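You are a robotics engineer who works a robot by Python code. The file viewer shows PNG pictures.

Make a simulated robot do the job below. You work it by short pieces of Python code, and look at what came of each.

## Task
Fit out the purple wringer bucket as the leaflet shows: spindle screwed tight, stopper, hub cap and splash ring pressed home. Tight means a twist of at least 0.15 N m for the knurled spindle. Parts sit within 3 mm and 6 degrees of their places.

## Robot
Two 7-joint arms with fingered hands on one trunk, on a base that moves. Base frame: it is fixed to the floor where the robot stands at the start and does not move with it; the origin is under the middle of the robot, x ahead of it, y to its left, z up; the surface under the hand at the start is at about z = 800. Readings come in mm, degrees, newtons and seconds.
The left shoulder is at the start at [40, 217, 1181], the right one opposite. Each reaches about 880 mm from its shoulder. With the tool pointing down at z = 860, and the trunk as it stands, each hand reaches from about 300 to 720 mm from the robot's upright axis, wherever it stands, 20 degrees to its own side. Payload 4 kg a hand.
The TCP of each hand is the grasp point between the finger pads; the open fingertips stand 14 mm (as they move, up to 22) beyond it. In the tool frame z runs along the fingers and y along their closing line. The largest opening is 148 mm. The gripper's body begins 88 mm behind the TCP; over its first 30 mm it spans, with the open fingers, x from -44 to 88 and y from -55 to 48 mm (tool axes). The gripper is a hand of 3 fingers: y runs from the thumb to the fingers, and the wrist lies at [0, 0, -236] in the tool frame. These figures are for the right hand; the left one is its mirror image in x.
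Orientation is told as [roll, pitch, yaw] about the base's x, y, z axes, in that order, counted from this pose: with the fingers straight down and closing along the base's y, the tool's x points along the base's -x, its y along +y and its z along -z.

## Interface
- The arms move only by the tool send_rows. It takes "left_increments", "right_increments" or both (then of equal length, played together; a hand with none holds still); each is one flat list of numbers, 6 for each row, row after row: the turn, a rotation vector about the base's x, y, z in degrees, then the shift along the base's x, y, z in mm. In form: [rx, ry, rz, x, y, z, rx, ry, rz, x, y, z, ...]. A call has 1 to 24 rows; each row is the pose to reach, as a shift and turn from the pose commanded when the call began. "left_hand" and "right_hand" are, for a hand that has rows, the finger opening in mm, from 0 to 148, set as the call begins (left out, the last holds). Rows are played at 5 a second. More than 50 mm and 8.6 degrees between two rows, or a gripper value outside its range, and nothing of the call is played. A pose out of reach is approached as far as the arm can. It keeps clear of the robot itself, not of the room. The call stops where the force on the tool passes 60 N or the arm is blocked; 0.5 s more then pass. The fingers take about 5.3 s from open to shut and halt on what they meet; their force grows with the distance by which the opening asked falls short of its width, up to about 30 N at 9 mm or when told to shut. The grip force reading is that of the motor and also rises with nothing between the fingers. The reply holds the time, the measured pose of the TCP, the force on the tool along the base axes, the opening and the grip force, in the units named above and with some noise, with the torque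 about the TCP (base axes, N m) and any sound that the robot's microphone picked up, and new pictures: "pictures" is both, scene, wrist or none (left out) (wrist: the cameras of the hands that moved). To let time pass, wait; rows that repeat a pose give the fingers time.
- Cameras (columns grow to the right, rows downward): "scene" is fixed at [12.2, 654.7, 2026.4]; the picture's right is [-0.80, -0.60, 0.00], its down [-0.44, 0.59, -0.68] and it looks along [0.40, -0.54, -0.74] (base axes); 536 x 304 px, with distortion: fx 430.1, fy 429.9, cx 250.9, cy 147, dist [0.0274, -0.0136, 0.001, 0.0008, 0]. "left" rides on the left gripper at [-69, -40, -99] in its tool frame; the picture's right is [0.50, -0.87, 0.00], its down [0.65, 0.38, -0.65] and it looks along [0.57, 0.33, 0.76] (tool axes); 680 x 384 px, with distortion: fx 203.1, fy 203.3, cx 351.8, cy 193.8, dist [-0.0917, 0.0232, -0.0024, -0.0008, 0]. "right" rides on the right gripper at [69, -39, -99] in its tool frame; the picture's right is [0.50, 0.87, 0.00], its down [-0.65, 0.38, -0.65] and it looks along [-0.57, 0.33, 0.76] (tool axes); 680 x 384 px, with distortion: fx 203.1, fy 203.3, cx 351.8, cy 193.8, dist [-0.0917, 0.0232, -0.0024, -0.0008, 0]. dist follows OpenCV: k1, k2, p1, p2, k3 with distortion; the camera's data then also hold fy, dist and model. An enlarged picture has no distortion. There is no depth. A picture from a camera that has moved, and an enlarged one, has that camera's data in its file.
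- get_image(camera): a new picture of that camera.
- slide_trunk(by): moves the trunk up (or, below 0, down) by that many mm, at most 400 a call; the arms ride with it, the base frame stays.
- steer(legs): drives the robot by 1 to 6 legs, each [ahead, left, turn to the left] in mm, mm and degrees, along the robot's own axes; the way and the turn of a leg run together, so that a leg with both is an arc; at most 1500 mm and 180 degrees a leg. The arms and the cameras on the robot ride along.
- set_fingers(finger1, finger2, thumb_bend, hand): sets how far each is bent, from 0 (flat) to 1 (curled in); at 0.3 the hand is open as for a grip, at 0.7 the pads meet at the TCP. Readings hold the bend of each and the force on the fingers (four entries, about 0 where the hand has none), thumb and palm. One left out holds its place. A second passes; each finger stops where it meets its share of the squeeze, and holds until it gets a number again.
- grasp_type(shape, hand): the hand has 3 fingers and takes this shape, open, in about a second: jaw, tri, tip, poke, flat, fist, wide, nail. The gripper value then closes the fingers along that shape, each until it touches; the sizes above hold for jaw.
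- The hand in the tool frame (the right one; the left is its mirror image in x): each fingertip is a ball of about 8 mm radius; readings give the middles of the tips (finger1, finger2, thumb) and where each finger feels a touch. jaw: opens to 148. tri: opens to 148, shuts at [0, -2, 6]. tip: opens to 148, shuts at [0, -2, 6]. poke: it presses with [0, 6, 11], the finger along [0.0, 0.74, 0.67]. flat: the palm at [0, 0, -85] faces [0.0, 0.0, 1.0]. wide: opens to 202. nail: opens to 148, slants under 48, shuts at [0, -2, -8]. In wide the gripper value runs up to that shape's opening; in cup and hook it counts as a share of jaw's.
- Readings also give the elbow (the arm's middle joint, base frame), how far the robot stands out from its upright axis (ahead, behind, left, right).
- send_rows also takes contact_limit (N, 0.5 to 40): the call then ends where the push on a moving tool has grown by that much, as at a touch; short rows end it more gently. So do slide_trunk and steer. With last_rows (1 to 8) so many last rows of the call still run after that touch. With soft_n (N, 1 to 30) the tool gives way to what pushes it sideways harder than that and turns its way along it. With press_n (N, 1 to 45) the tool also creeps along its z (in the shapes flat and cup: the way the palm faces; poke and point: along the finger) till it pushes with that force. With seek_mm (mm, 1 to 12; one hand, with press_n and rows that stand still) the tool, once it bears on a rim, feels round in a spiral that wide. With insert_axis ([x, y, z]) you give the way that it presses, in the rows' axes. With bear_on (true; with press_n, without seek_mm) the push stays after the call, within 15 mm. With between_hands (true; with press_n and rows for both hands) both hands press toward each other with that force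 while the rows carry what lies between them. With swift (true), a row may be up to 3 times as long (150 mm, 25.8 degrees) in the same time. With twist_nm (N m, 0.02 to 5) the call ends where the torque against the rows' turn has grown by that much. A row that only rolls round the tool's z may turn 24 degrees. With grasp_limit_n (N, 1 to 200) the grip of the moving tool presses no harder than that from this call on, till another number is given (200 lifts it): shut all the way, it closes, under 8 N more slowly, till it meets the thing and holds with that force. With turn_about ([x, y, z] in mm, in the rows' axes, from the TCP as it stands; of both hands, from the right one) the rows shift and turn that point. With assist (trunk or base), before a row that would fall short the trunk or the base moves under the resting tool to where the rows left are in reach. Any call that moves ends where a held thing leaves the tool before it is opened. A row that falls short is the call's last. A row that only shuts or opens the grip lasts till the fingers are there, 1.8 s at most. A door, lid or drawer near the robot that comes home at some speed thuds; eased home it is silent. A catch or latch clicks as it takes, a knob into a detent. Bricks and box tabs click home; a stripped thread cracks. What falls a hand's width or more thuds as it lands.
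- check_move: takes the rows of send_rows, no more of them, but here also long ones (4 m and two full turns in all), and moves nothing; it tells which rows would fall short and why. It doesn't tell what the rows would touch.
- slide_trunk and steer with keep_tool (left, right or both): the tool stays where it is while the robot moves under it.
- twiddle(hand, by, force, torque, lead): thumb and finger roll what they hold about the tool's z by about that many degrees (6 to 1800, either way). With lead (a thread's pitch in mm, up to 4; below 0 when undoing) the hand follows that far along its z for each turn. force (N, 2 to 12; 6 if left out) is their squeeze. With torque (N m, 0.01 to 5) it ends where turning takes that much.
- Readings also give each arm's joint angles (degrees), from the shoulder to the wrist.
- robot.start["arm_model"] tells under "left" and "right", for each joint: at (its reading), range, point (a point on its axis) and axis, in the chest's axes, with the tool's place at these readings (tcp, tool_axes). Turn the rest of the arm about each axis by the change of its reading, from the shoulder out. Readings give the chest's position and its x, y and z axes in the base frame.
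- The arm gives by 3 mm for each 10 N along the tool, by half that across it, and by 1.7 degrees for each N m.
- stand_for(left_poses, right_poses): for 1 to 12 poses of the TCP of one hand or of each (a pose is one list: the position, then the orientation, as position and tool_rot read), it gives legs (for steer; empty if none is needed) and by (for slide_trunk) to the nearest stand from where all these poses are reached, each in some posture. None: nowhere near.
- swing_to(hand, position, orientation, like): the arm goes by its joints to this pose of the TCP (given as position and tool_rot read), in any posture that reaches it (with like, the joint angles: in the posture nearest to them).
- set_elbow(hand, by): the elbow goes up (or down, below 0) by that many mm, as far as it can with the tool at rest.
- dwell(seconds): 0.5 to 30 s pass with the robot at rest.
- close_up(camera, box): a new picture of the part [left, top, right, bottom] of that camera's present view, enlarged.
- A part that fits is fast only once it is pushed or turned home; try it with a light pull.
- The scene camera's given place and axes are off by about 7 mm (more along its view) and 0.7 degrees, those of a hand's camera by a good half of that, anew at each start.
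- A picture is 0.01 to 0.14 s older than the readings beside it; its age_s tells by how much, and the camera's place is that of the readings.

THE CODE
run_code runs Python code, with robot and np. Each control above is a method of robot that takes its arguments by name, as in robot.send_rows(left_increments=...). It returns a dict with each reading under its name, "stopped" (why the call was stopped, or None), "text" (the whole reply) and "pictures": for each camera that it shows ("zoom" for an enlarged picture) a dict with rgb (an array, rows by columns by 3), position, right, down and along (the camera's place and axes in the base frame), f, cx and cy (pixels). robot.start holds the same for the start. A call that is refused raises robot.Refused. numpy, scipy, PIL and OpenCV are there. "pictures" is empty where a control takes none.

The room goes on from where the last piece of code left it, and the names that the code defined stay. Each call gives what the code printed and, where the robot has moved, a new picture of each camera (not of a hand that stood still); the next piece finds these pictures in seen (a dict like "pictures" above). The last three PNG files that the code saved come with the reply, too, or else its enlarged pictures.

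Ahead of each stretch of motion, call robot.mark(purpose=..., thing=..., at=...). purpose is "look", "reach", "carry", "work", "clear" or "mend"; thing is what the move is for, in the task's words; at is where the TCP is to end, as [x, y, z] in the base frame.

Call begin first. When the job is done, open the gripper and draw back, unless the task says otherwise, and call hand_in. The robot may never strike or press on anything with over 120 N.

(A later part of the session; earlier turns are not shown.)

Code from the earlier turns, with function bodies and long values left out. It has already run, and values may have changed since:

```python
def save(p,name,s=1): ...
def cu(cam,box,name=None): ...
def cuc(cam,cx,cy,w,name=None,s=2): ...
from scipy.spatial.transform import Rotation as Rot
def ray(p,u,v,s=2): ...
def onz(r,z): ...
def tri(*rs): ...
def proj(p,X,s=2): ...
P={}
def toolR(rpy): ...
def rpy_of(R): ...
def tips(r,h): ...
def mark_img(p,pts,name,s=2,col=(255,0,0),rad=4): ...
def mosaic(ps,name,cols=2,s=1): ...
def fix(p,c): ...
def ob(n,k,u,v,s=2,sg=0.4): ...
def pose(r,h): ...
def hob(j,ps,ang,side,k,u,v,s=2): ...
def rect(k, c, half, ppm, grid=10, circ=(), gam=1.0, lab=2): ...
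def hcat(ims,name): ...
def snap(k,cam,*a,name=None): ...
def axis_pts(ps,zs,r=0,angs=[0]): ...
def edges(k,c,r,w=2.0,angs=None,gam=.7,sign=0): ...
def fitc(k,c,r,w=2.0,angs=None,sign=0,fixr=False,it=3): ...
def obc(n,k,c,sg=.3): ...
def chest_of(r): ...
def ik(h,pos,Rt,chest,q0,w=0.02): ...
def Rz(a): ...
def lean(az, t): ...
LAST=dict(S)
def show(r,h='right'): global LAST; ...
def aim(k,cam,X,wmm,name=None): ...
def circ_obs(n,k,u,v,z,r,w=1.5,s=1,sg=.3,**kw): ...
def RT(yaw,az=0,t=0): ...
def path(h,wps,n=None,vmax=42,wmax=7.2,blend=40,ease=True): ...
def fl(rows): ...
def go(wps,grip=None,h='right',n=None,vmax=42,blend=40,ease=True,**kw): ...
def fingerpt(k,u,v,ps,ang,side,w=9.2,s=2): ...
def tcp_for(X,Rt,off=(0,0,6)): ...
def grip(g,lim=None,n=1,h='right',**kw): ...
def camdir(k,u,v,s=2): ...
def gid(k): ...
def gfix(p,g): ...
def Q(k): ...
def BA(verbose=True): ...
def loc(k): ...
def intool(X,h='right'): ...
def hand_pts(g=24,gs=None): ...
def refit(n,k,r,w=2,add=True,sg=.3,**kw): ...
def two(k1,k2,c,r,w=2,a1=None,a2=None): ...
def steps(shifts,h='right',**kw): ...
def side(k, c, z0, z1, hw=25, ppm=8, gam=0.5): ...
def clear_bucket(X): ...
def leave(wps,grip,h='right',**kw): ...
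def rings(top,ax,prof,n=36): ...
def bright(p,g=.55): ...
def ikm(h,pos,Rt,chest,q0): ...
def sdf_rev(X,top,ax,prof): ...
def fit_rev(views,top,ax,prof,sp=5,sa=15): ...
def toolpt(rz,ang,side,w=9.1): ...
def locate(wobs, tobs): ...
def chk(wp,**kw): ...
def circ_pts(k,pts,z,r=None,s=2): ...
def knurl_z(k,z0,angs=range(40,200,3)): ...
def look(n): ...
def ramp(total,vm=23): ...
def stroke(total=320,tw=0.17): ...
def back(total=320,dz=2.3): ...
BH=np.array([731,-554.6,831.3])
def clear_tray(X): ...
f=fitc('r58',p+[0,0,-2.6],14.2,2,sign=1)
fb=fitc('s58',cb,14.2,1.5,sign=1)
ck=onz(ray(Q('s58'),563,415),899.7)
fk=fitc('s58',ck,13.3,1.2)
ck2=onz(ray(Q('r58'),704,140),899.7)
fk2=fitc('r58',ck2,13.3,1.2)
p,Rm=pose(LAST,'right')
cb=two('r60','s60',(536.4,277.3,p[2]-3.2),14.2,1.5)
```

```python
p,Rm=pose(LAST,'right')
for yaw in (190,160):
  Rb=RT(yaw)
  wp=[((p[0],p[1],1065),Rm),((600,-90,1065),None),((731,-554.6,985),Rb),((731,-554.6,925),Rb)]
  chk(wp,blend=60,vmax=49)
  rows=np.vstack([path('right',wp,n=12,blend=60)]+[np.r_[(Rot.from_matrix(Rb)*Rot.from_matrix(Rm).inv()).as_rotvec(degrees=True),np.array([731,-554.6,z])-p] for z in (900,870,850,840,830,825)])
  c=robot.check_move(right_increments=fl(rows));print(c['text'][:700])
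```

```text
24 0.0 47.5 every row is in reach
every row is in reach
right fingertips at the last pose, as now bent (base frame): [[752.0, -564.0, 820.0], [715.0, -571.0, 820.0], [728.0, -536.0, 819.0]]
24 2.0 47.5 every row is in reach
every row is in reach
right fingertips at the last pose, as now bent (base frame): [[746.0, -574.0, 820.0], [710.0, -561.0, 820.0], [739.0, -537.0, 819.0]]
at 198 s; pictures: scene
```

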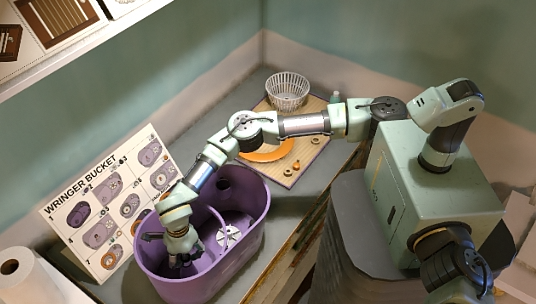

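```python
robot.mark(purpose='clear',thing='bearing',at=[float(p[0]),float(p[1]),1000])
r=leave([((p[0]+.4,p[1],1005),Rm)],42,vmax=35)
aim('r61','right',(536,278,915),80,'a.png')
robot.mark(purpose='reach',thing='basket',at=[731,-554.6,830])
Rb=RT(190)
wp=[((537,278,1065),None),((600,-90,1065),None),((731,-554.6,985),Rb),((731,-554.6,915),Rb)]
if chk(wp,blend=60,vmax=48):
    r=go(wp,blend=60,vmax=48)
    aim('r62','right',(731,-554.6,825),70,'b.png')
    aim('s62b','scene',(731,-554.6,825),70)
    aim('s62','scene',(536,278,915),90,'c.png')
```

```text
stopped: None t 200.9
{'position': [535.7, 277.7, 1005.9], 'tool_rot': [0.0, -0.2, -170.2], 'contact_force': [-0.2, -0.2, -0.1], 'torque': [0.0, 0.02, 0.03], 'finger_gap': 42.3, 'gripper_force': 0.0, 'shape': 'jaw', 'bend': [0.59, 0.59, 0.59], 'finger forces': [0.0, 0.0, 0.1, 0.0, 0.0, 0.0], 'fingertips': [[24.7, 14.1, 5.4], [-24.7, 13.0, 6.4], [0.0, -29.0, 6.3]], 'joint angles': [94.5, 11.6, -101.4, 64.0, -111.8, 98.9, -36.4], 'elbow': [520.8, -6.6, 1275.2]}
{"right joints allow a turn about the tool's z of": [230.0, -130.0]}
23 0.0 46.2 every row is in reach
stopped: None t 206.8
{'position': [731.6, -555.6, 913.3], 'tool_rot': [0.3, 0.1, -169.9], 'contact_force': [0.2, -0.3, 0.7], 'torque': [-0.03, 0.0, 0.01], 'finger_gap': 42.6, 'gripper_force': 0.1, 'shape': 'jaw', 'bend': [0.59, 0.59, 0.59], 'finger forces': [0.0, 0.1, 0.1, 0.0, 0.1, 0.1], 'fingertips': [[24.7, 14.1, 5.4], [-24.7, 13.0, 6.4], [0.0, -29.0, 6.3]], 'joint angles': [112.4, 93.8, -138.0, 44.4, -96.6, 84.3, -134.0], 'elbow': [469.1, -485.4, 1232.0]}
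{"right joints allow a turn about the tool's z of": [300.0, -30.0]}
at 207 s; pictures: scene, right, a.png, b.png, c.png
```

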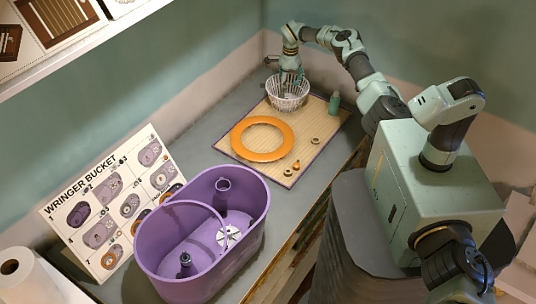

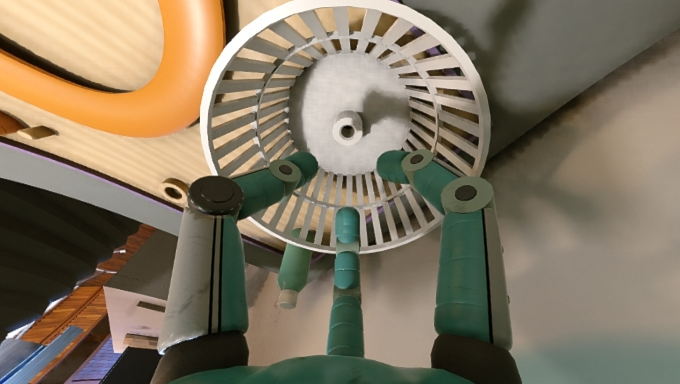

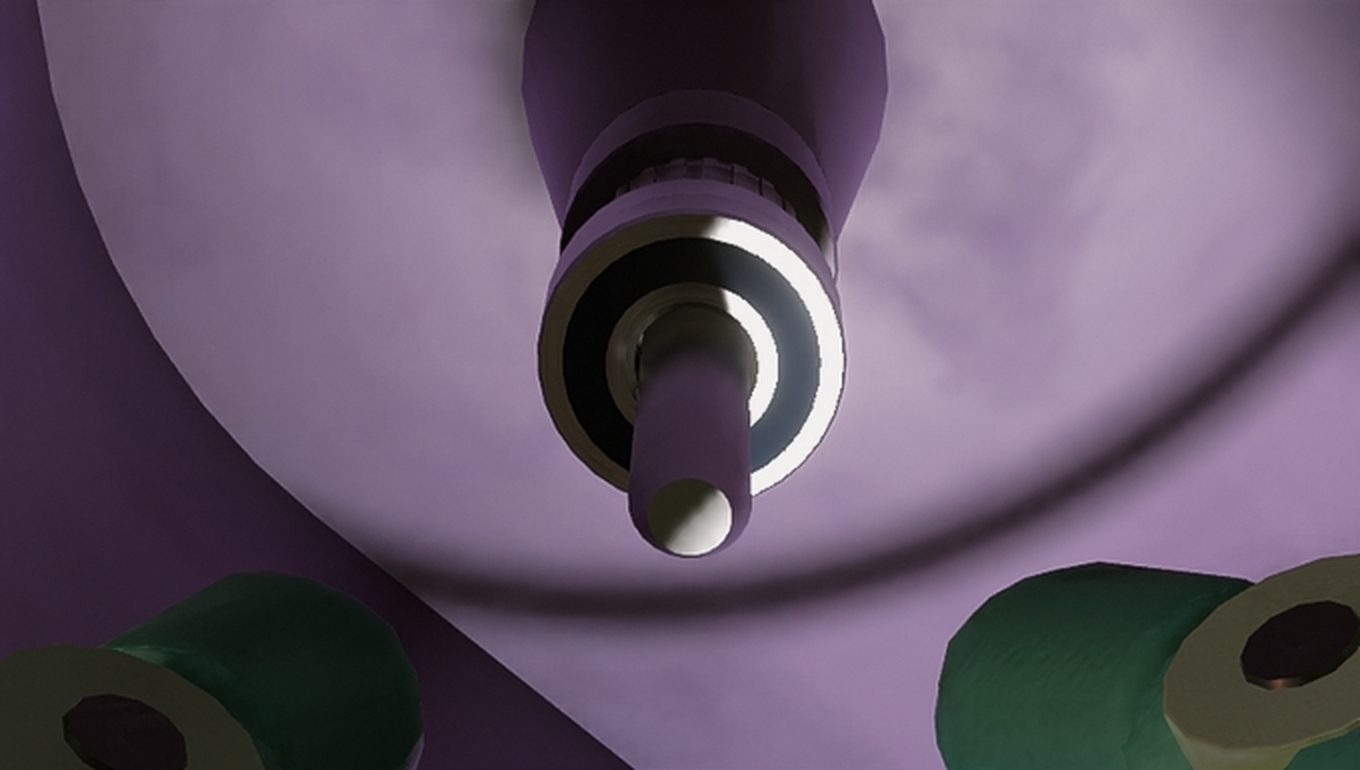

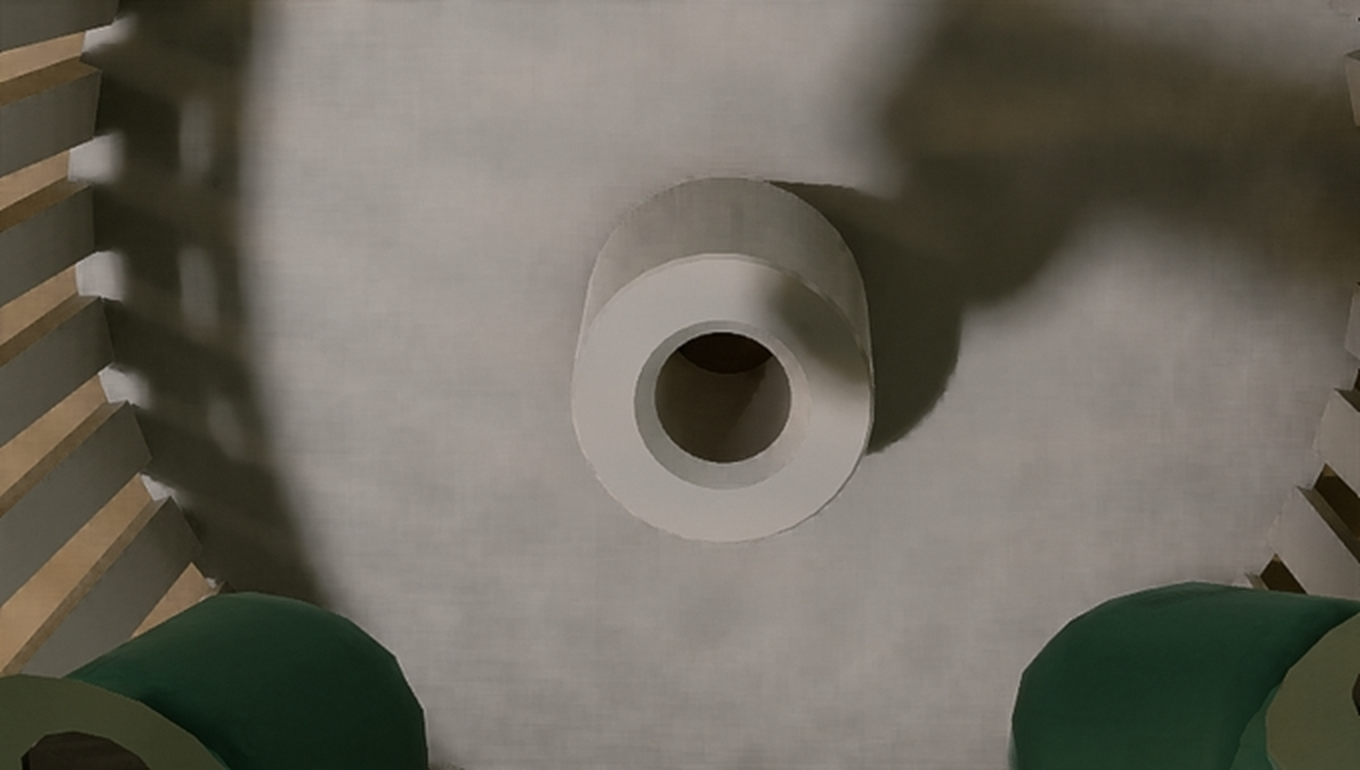

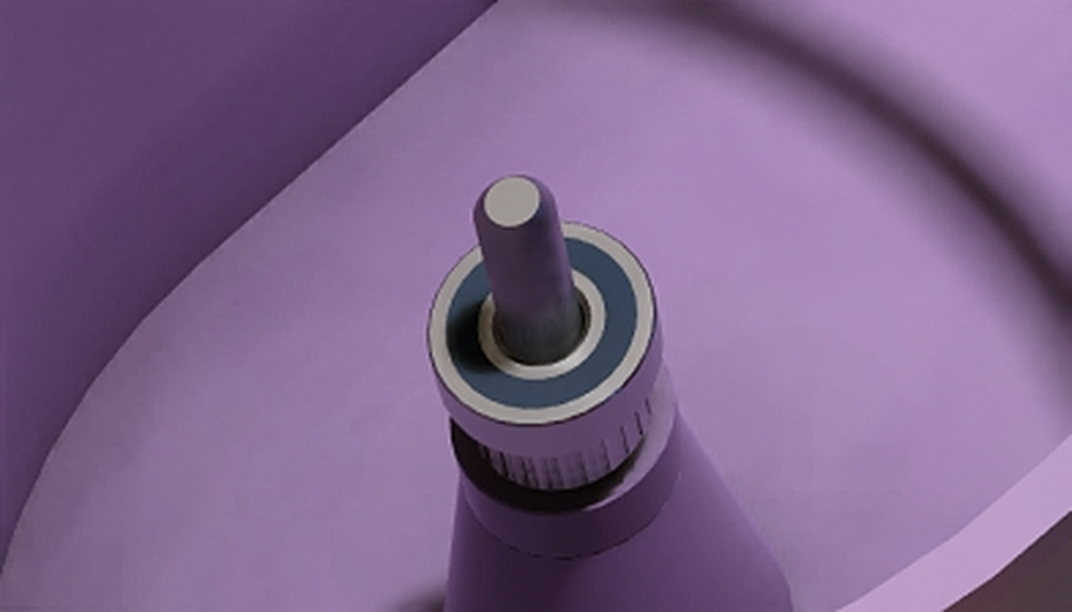

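```python
print(two('r61','s62',(536.5,277.5,909),14.2,1.5))
SPT=two('r61','s62',onz(ray(Q('s62'),512,201),944.5),4.0,1.2);print(SPT)
c=onz(ray(Q('r62'),722,404),831.3);print(c)
print(fitc('r62',c,8,1))
print(fitc('r62',c-[0,0,1.5],6.4,1))
c2=two('r62','s62b',c-[0,0,1.5],6.4,1.5)
p,Rm=pose(LAST,'right')
tg=np.array([(c[0]+c2[0])/2,(c[1]+c2[1])/2,830.]);print(tg)
if np.linalg.norm(tg[:2]-BH[:2])<4:
    r=go([(tg+[0,0,15],Rb),(tg,Rb)],vmax=22,blend=5)
    p,Rm=pose(LAST,'right')
    aim('r63','right',p,70,'a.png')
    aim('s63','scene',p,110,'b.png')
```

```text
[536.8 277.4 908.4] [0.1 0.1] (14.25, 0.02, 80) (14.18, 0.03, 85) tool [ -45.7 -854.2    0.3]
[536.8 277.4 908.4]
[537.2 277.3 943.4] [0.1 0.1] (4.03, 0.02, 83) (3.97, 0.03, 83) tool [ -45.3 -853.9  -34.6]
[537.2 277.3 943.4]
[ 735.  -556.3  831.3]
(array([ 734.8, -556.5,  831.3]), 8.11, 0.02, 86)
(array([ 734.9, -556.4,  829.8]), 6.27, 0.0, 90)
[ 734.5 -556.7  829.1] [0.1 0.1] (6.3, 0.01, 90) (6.03, 0.17, 61) tool [ 2.6  1.2 84.2]
[ 734.8 -556.5  830. ]
at 207 s; pictures: none, as the robot has not moved
```

```python
robot.mark(purpose='reach',thing='basket',at=[734.7,-556.5,829])
tg=np.array([734.7,-556.5,829.])
wp=[(tg+[0,0,25],Rb),(tg,Rb)]
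if chk(wp,vmax=22,blend=10):
    r=go(wp,vmax=22,blend=10)
    p,Rm=pose(LAST,'right')
    aim('r63','right',p,70,'a.png')
    aim('s63','scene',p,110,'b.png')
    f=fitc('r63',(734.7,-556.5,829.4),6.3,2.5,sign=1);print(f,intool(f[0]))
```

```text
6 0.1 21.1 every row is in reach
stopped: None t 208.6
{'position': [735.4, -556.5, 829.8], 'tool_rot': [-0.4, -0.1, -170.0], 'contact_force': [0.0, -0.7, -0.3], 'torque': [-0.01, 0.0, 0.02], 'finger_gap': 42.6, 'gripper_force': 0.0, 'shape': 'jaw', 'bend': [0.59, 0.59, 0.59], 'finger forces': [0.0, 0.1, 0.0, 0.1, 0.1, 0.1], 'fingertips': [[24.7, 14.1, 5.4], [-24.7, 13.0, 6.4], [0.0, -29.0, 6.3]], 'joint angles': [55.3, 76.7, -129.1, 22.4, -38.8, 72.2, -149.9], 'elbow': [515.2, -426.0, 1177.3]}
{"right joints allow a turn about the tool's z of": [330.0, -20.0]}
(array([ 733.6, -554.3,  829.4]), 6.27, 0.0, 90) [-1.4 -2.5  0.4]
at 209 s; pictures: scene, right, a.png, b.png
```

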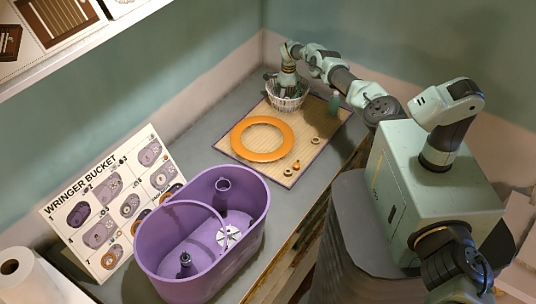

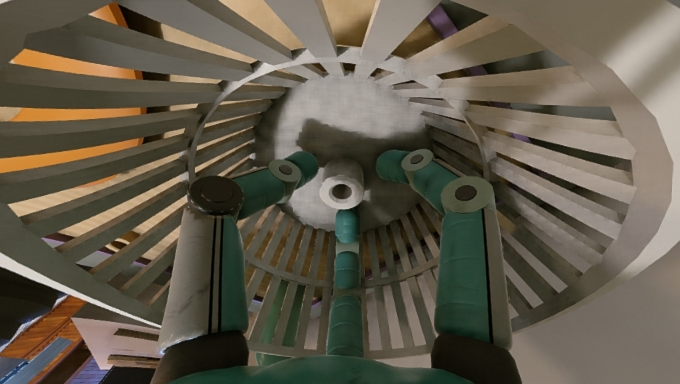

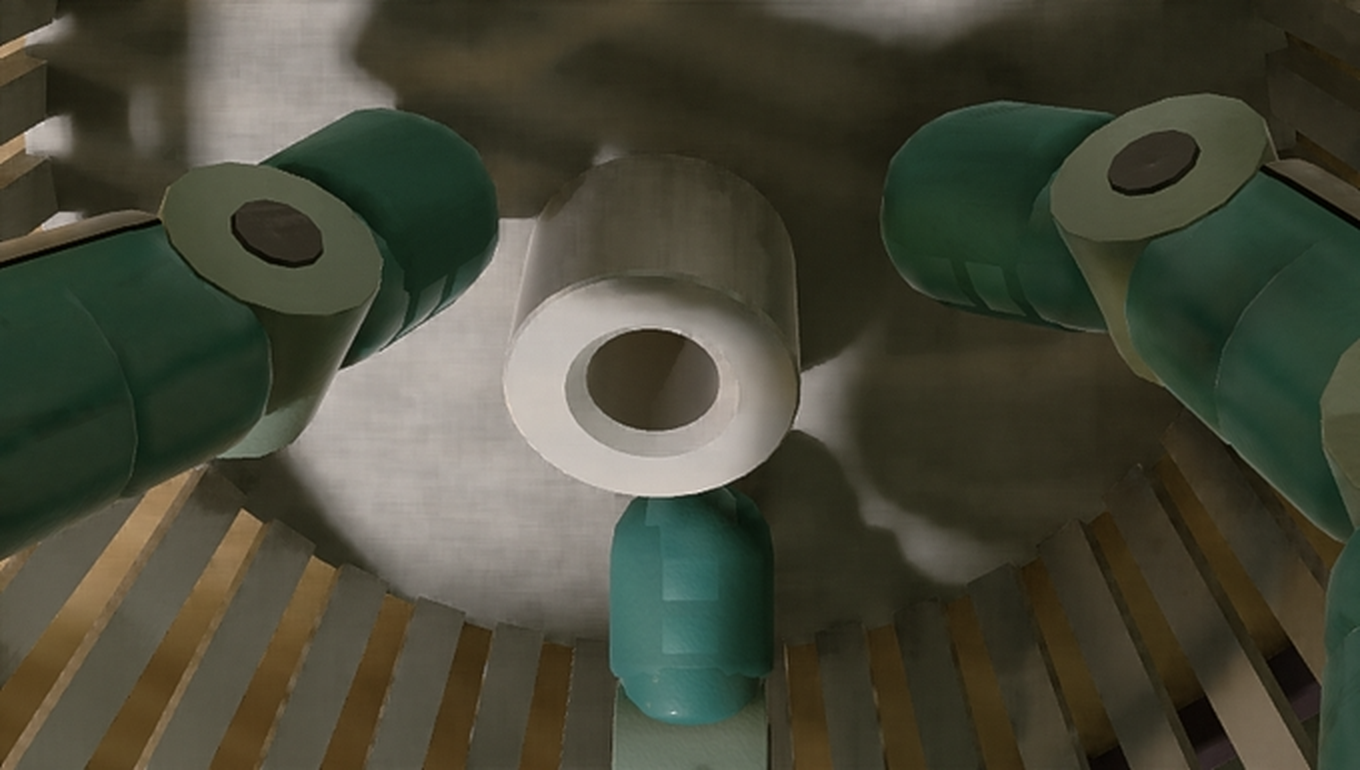

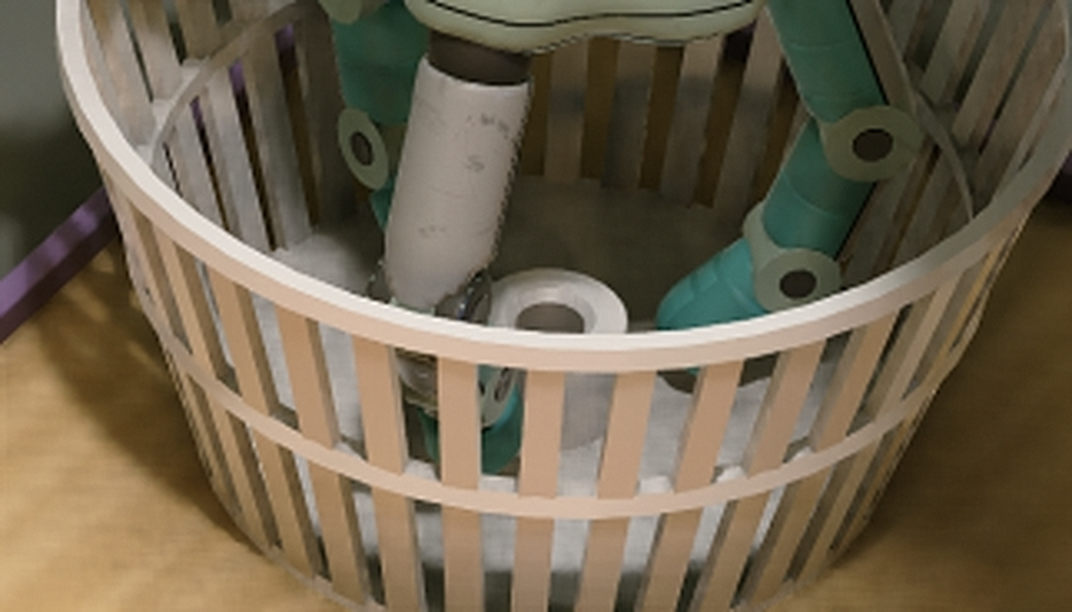

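```python
r=steps([[-1.8,2.6,0],[-1.8,2.6,0],[-1.8,2.6,0]],right_hand=0,grasp_limit_n=14)
p,Rm=pose(LAST,'right')
aim('r64','right',p,70,'a.png')
f=fitc('r64',p-[0,0,.4],6.3,2.5,sign=1);print(f,intool(f[0]))
```

```text
stopped: None t 209.7
{'position': [733.2, -554.0, 830.7], 'tool_rot': [-0.4, -0.1, -170.0], 'contact_force': [0.3, -1.0, 0.0], 'mean force': [0.12, -0.17, 0.11], 'torque': [0.03, 0.02, 0.01], 'finger_gap': 22.5, 'gripper_force': 7.1, 'shape': 'jaw', 'bend': [0.63, 0.62, 0.64], 'finger forces': [1.2, 0.4, 0.0, 0.0, 0.7, 0.0], 'fingertips': [[16.8, 10.1, 5.8], [-18.8, 11.3, 6.0], [0.3, -19.7, 6.0]], 'touch': [[11.0, 7.2, 6.7], [-12.8, 7.0, 6.3], [1.5, -12.5, 6.2]], 'joint angles': [58.9, 78.3, -129.9, 26.7, -41.5, 69.7, -147.2], 'elbow': [513.1, -429.8, 1188.0]}
{'left_mean force': [-0.13, -0.06, 0.09], "right joints allow a turn about the tool's z of": [320.0, -20.0]}
(array([ 734.4, -555.3,  830.3]), 6.24, 0.01, 90) [1.  1.5 0.4]
at 210 s; pictures: scene, right, a.png
```

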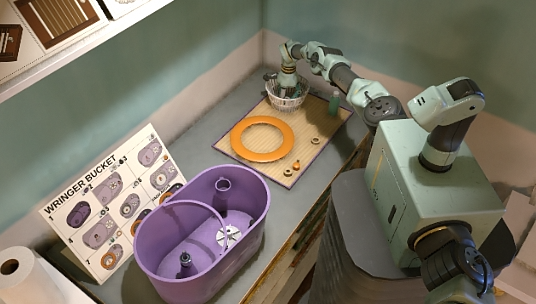

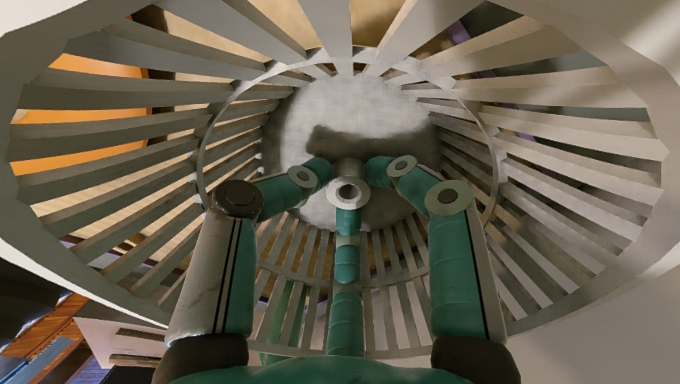

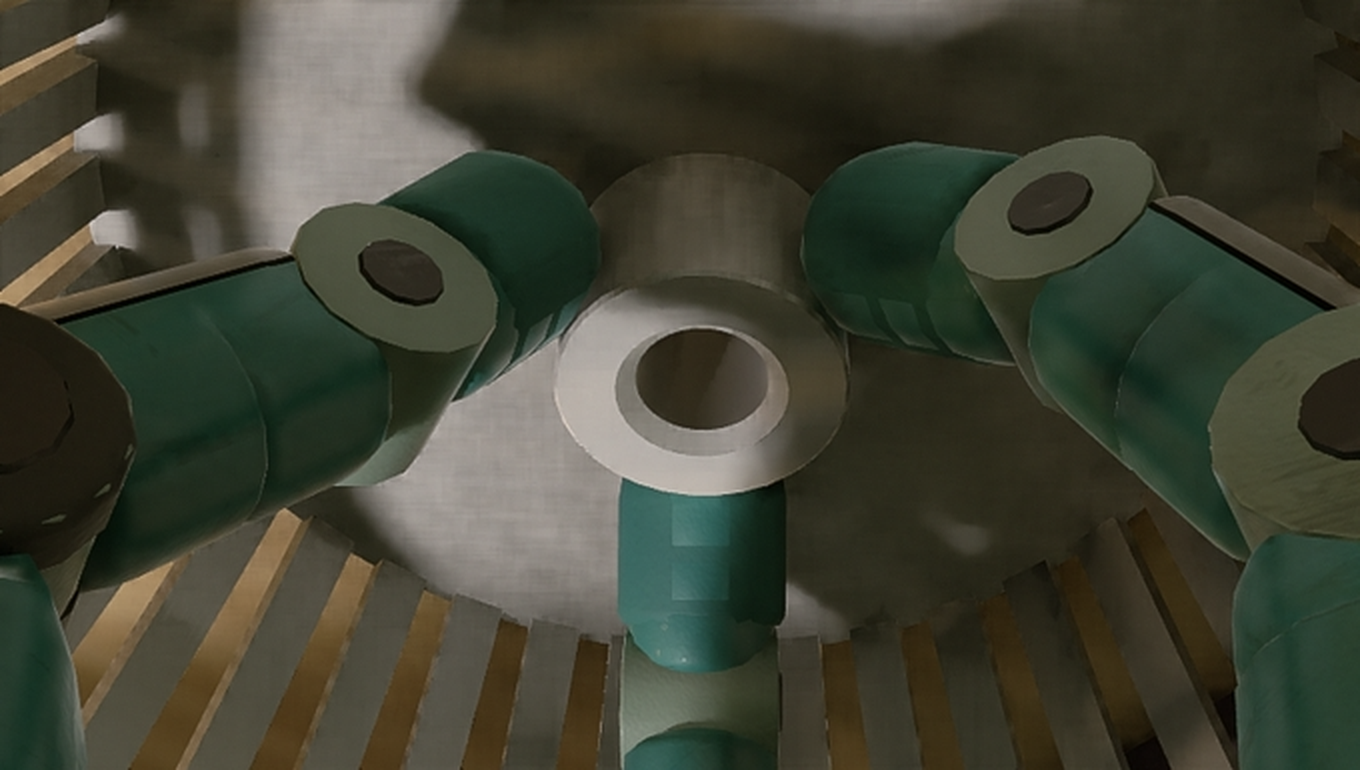

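```python
robot.mark(purpose='carry',thing='basket',at=[537,277.5,933])
r=steps([[0,0,z] for z in (2,7,16,28,40,48)])
p,Rm=pose(LAST,'right')
aim('r65','right',p,70,'a.png')
f=fitc('r65',p-[0,0,.4],6.3,2.5,sign=1);print(f,intool(f[0]))
bp=rings([0,0,73],[0,0,1],[(0,91),(30,83),(60,75),(98,64),(98,40),(98,20)])
wp=[((720,-520,940),None),((675,-370,1025),None),((610,-160,1078),None),((538,277.5,1075),None),((537,277.5,990),Rb)]
chk(wp,blend=45,vmax=47)
rows=path('right',wp,blend=45,vmax=47)
for r_ in rows: print((p+r_[3:]).round(0),clear_bucket(p+r_[3:]+bp))
```

```text
stopped: None t 211.4
{'position': [733.8, -554.6, 877.5], 'tool_rot': [-0.4, -0.1, -170.0], 'contact_force': [0.2, 1.0, -2.2], 'torque': [0.0, 0.01, -0.02], 'finger_gap': 22.6, 'gripper_force': 14.3, 'shape': 'jaw', 'bend': [0.65, 0.64, 0.64], 'finger forces': [11.8, 12.2, 0.0, 0.0, 12.5, 0.0], 'fingertips': [[17.1, 9.6, 5.2], [-16.8, 9.9, 5.2], [-0.4, -16.7, 5.6]], 'touch': [[11.4, 7.0, 5.1], [-13.1, 6.8, 4.9], [0.4, -12.2, 6.6]], 'joint angles': [81.6, 87.2, -129.7, 38.3, -69.0, 73.4, -137.9], 'elbow': [493.5, -459.1, 1228.5]}
{"right joints allow a turn about the tool's z of": [310.0, -30.0]}
(array([ 734.6, -555.7,  877.1]), 6.37, 0.05, 90) [0.6 1.2 0.4]
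23 0.0 47.0 every row is in reach
[ 731. -547.  891.] [468.7 633.2 499.3 574.8]
[ 725. -532.  918.] [450.1 616.  483.2 565.9]
[ 714. -500.  950.] [414.5 582.7 452.  542. ]
[ 702. -461.  973.] [374.5 542.5 414.5 509.2]
[ 690. -422.  996.] [335.9 503.1 378.6 475.6]
[ 678. -381. 1017.] [298.9 464.2 343.6 443.4]
[ 665. -339. 1033.] [260.3 423.6 305.  409.3]
[ 652. -295. 1044.] [219.2 381.9 264.  374.7]
[ 638. -252. 1055.] [177.6 341.  223.5 342.7]
[ 625. -208. 1066.] [137.8 300.1 183.2 314.6]
[ 612. -164. 1075.] [ 95.1 257.8 145.2 289.6]
[ 603. -118. 1078.] [ 55.2 214.  109.1 261.8]
[ 595.  -72. 1077.] [ 33.4 169.   81.2 235.6]
[ 588.  -25. 1077.] [ 33.1 123.2  74.1 216. ]
[ 580.   21. 1077.] [ 32.8  78.8  73.8 205. ]
[ 573.   68. 1076.] [ 32.4  40.8  73.4 202.4]
[ 565.  114. 1076.] [ 33.7  32.1  73.1 202.1]
[ 557.  160. 1076.] [ 38.6  31.8  77.5 201.8]
[ 550.  207. 1075.] [ 46.   31.5 103.3 203.3]
[ 542.  253. 1073.] [ 53.6  39.5 139.1 210.9]
[ 538.  277. 1037.] [ 51.   50.9 149.2 188.1]
[ 537.  278. 1006.] [ 41.   40.7 140.5 161.8]
[537. 278. 990.] [ 36.   35.7 136.9 149.3]
at 211 s; pictures: scene, right, a.png
```

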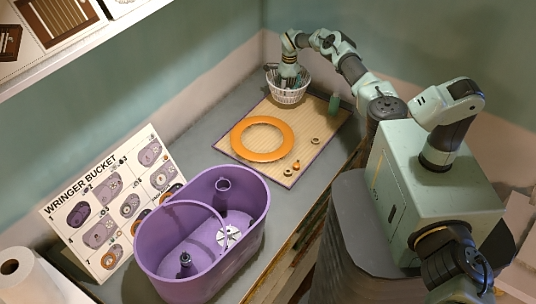

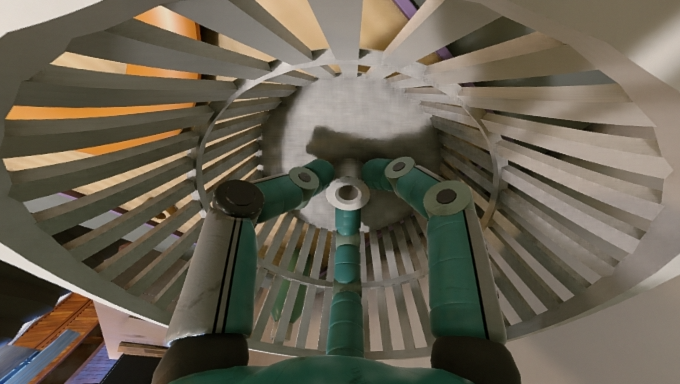

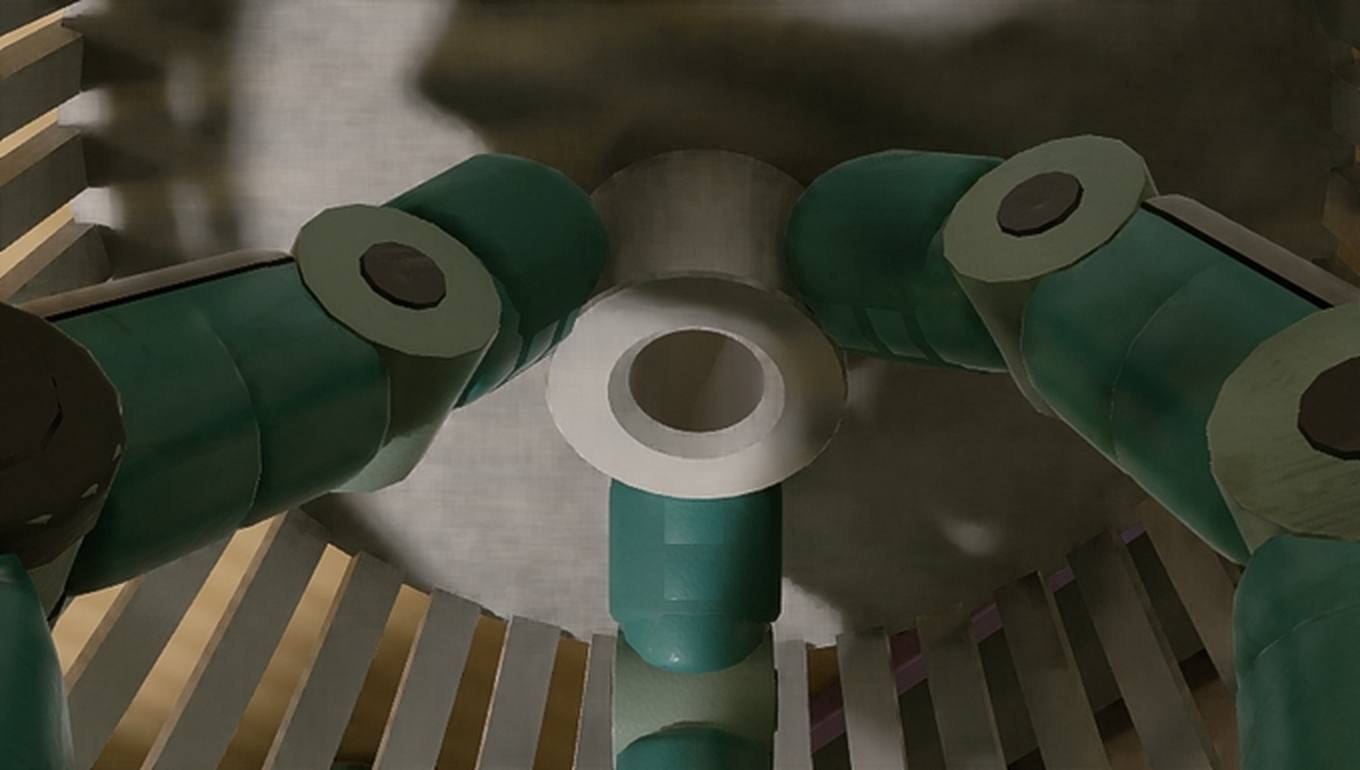

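```python
r=go(wp,blend=45,vmax=47)
p,Rm=pose(LAST,'right')
aim('r66','right',p,70,'a.png')
f=fitc('r66',p-[0,0,.4],6.3,2.5,sign=1);print(f,intool(f[0]))
snap('r66f','right')
aim('s66','scene',p+[0,0,20],260,'b.png')
aim('s66z','scene',p,90,'c.png')
```

```text
stopped: None t 217.3
{'position': [536.8, 279.0, 989.5], 'tool_rot': [0.0, 0.0, -170.0], 'contact_force': [0.2, 0.4, -1.2], 'torque': [0.03, -0.04, -0.05], 'finger_gap': 22.8, 'gripper_force': 14.8, 'shape': 'jaw', 'bend': [0.65, 0.64, 0.64], 'finger forces': [12.1, 13.3, 0.1, 0.1, 12.8, 0.0], 'fingertips': [[17.1, 9.6, 5.2], [-16.8, 9.9, 5.2], [-0.4, -16.7, 5.6]], 'touch': [[11.3, 6.4, 4.7], [-12.3, 7.5, 5.1], [0.0, -12.5, 6.5]], 'joint angles': [85.6, 11.8, -85.7, 63.5, -131.5, 110.6, -42.2], 'elbow': [521.3, -5.4, 1222.7]}
{"right joints allow a turn about the tool's z of": [230.0, -130.0]}
(array([536.5, 276. , 989.1]), 6.39, 0.07, 87) [-0.8  2.9  0.4]
at 217 s; pictures: scene, right, a.png, b.png, c.png
```

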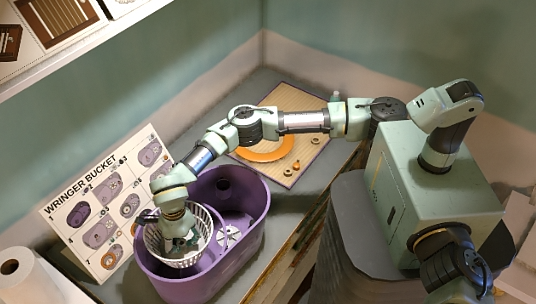

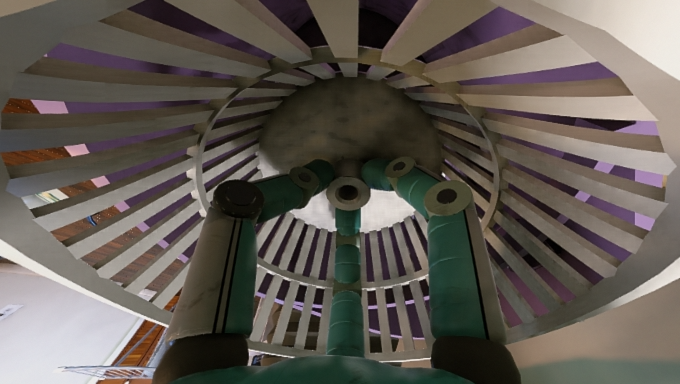

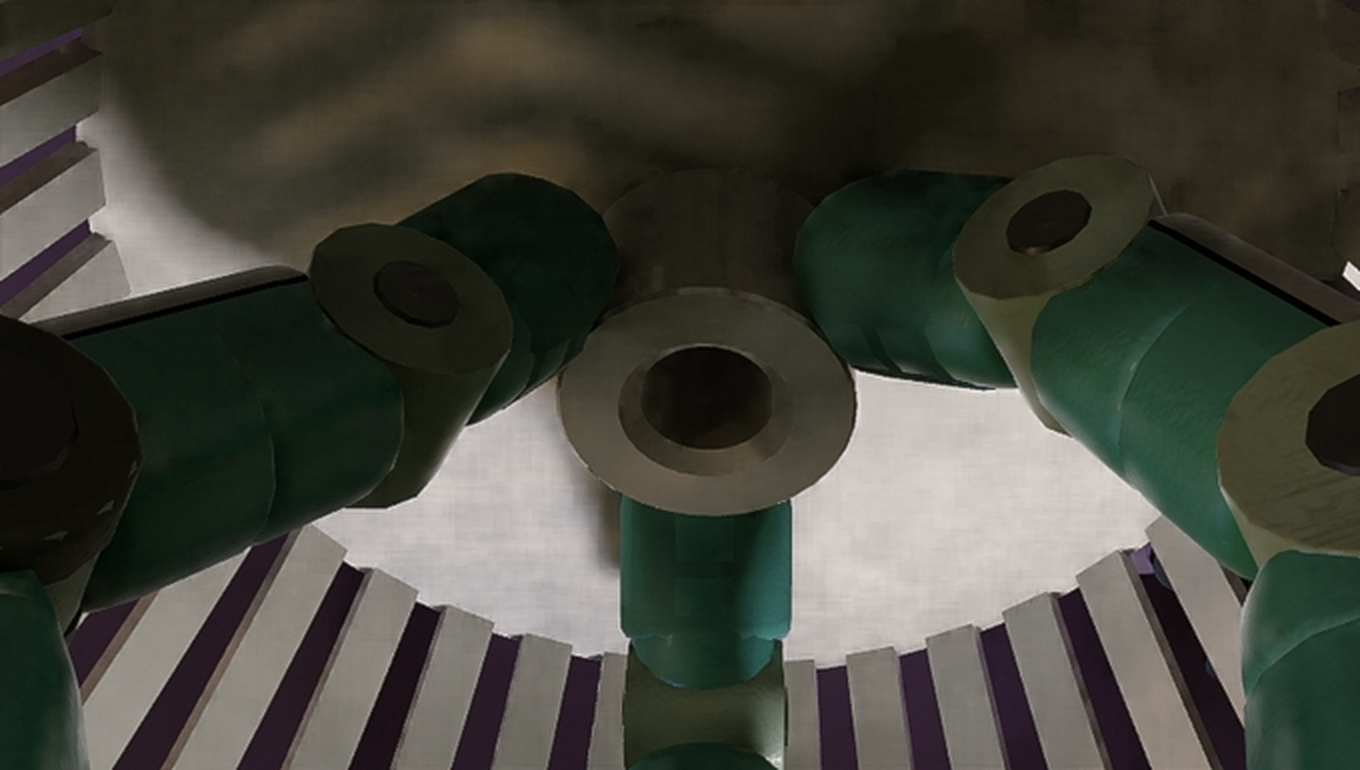

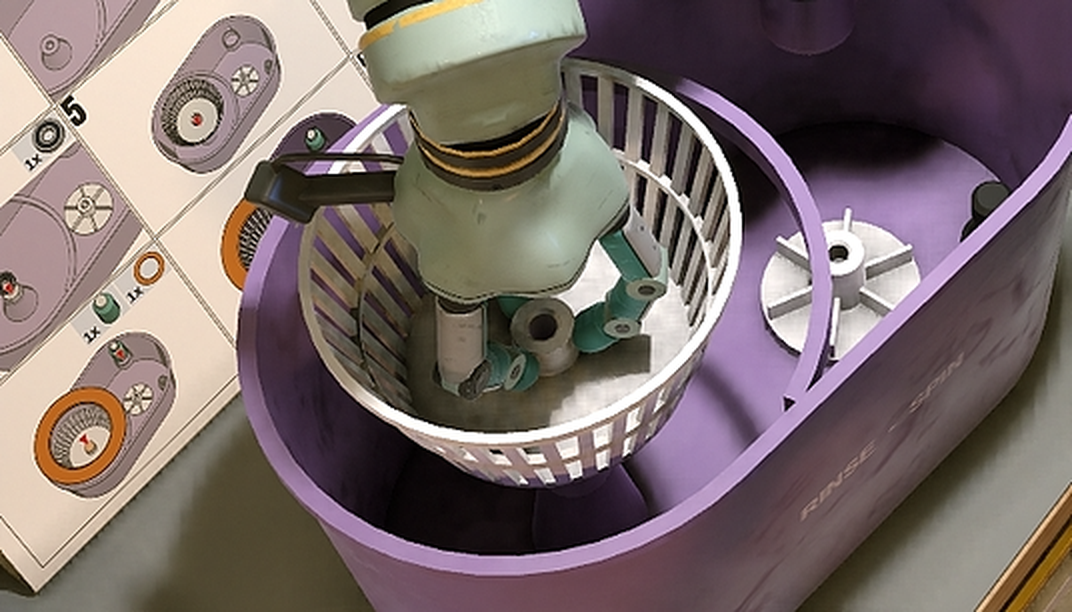

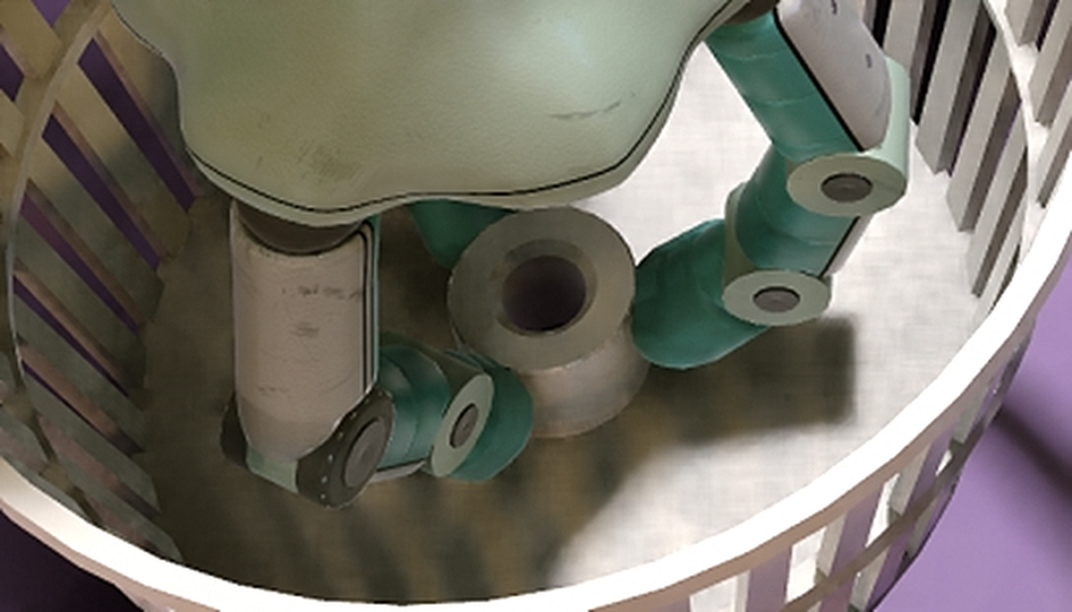

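```python
c=onz(ray(Q('s66z'),543,293),989.1);print(c)
fs=fitc('s66z',c,6.3,1,sign=1);print(fs)
hb,e=tri(ray(Q('s66z'),*proj(Q('s66z'),fs[0],1)[0],1),ray(Q('r66'),*proj(Q('r66'),f[0],1)[0],1));print(hb,e)
# rim
zr=hb[2]+1.7+72
pts=[(298,270),(305,320),(330,370),(380,415),(440,440),(520,443),(600,425),(660,385),(710,325),(738,260),(742,200),(725,140),(680,90),(620,63)]
print(circ_pts('s66',pts,zr,91))
print(fitc('s66',(hb[0],hb[1],zr),91,3,angs=list(range(50,310,3))))
print(fitc('s66',(hb[0],hb[1],zr),87,2,angs=list(range(50,310,3))))
# reference on the tray
print(fitc('s57b',(734.5,-556.7,829.1+73.7),91,3))
```

```text
[537.9 276.7 989.1]
(array([537.8, 276.7, 989.1]), 6.34, 0.08, 88)
[537.3 276.8 990.3] [0.2 0.2]
(array([ 534.9,  278. , 1064. ]), 91, 1.63)
(array([ 536.4,  276.5, 1064. ]), 89.58, 0.31, 71)
(array([ 536.5,  278.3, 1064. ]), 86.78, 0.21, 39)
(array([ 733. , -556.1,  902.8]), 89.5, 0.28, 47)
at 217 s; pictures: none, as the robot has not moved
```

```python
r=steps([[-0.1,0.4,-z] for z in (4,9,14,19,22,25,28,32,37,42,47,51,54,56,57.3,58.3,59.3)],contact_limit=4.5)
p,Rm=pose(LAST,'right')
aim('r67','right',p,70,'a.png')
aim('s67','scene',p+[0,0,20],260,'b.png')
aim('s67z','scene',p,90,'c.png')
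```

```text
stopped: None t 221.0
{'position': [537.1, 278.7, 929.7], 'tool_rot': [-0.1, 0.0, -170.0], 'contact_force': [-0.6, 2.0, -0.7], 'torque': [0.06, 0.02, -0.05], 'finger_gap': 23.6, 'gripper_force': 14.0, 'shape': 'jaw', 'bend': [0.65, 0.64, 0.64], 'finger forces': [11.4, 12.7, 0.0, 0.0, 14.5, 0.0], 'fingertips': [[16.1, 8.9, 5.0], [-16.8, 9.9, 5.2], [-0.2, -17.7, 4.6]], 'touch': [[11.6, 7.4, 5.5], [-12.9, 7.2, 5.6], [-0.3, -13.5, 4.6]], 'joint angles': [79.0, 11.1, -84.2, 61.5, -135.1, 106.2, -41.4], 'elbow': [515.6, -6.5, 1186.0]}
{"right joints allow a turn about the tool's z of": [220.0, -130.0]}
at 221 s; pictures: scene, right, a.png, b.png, c.png
```

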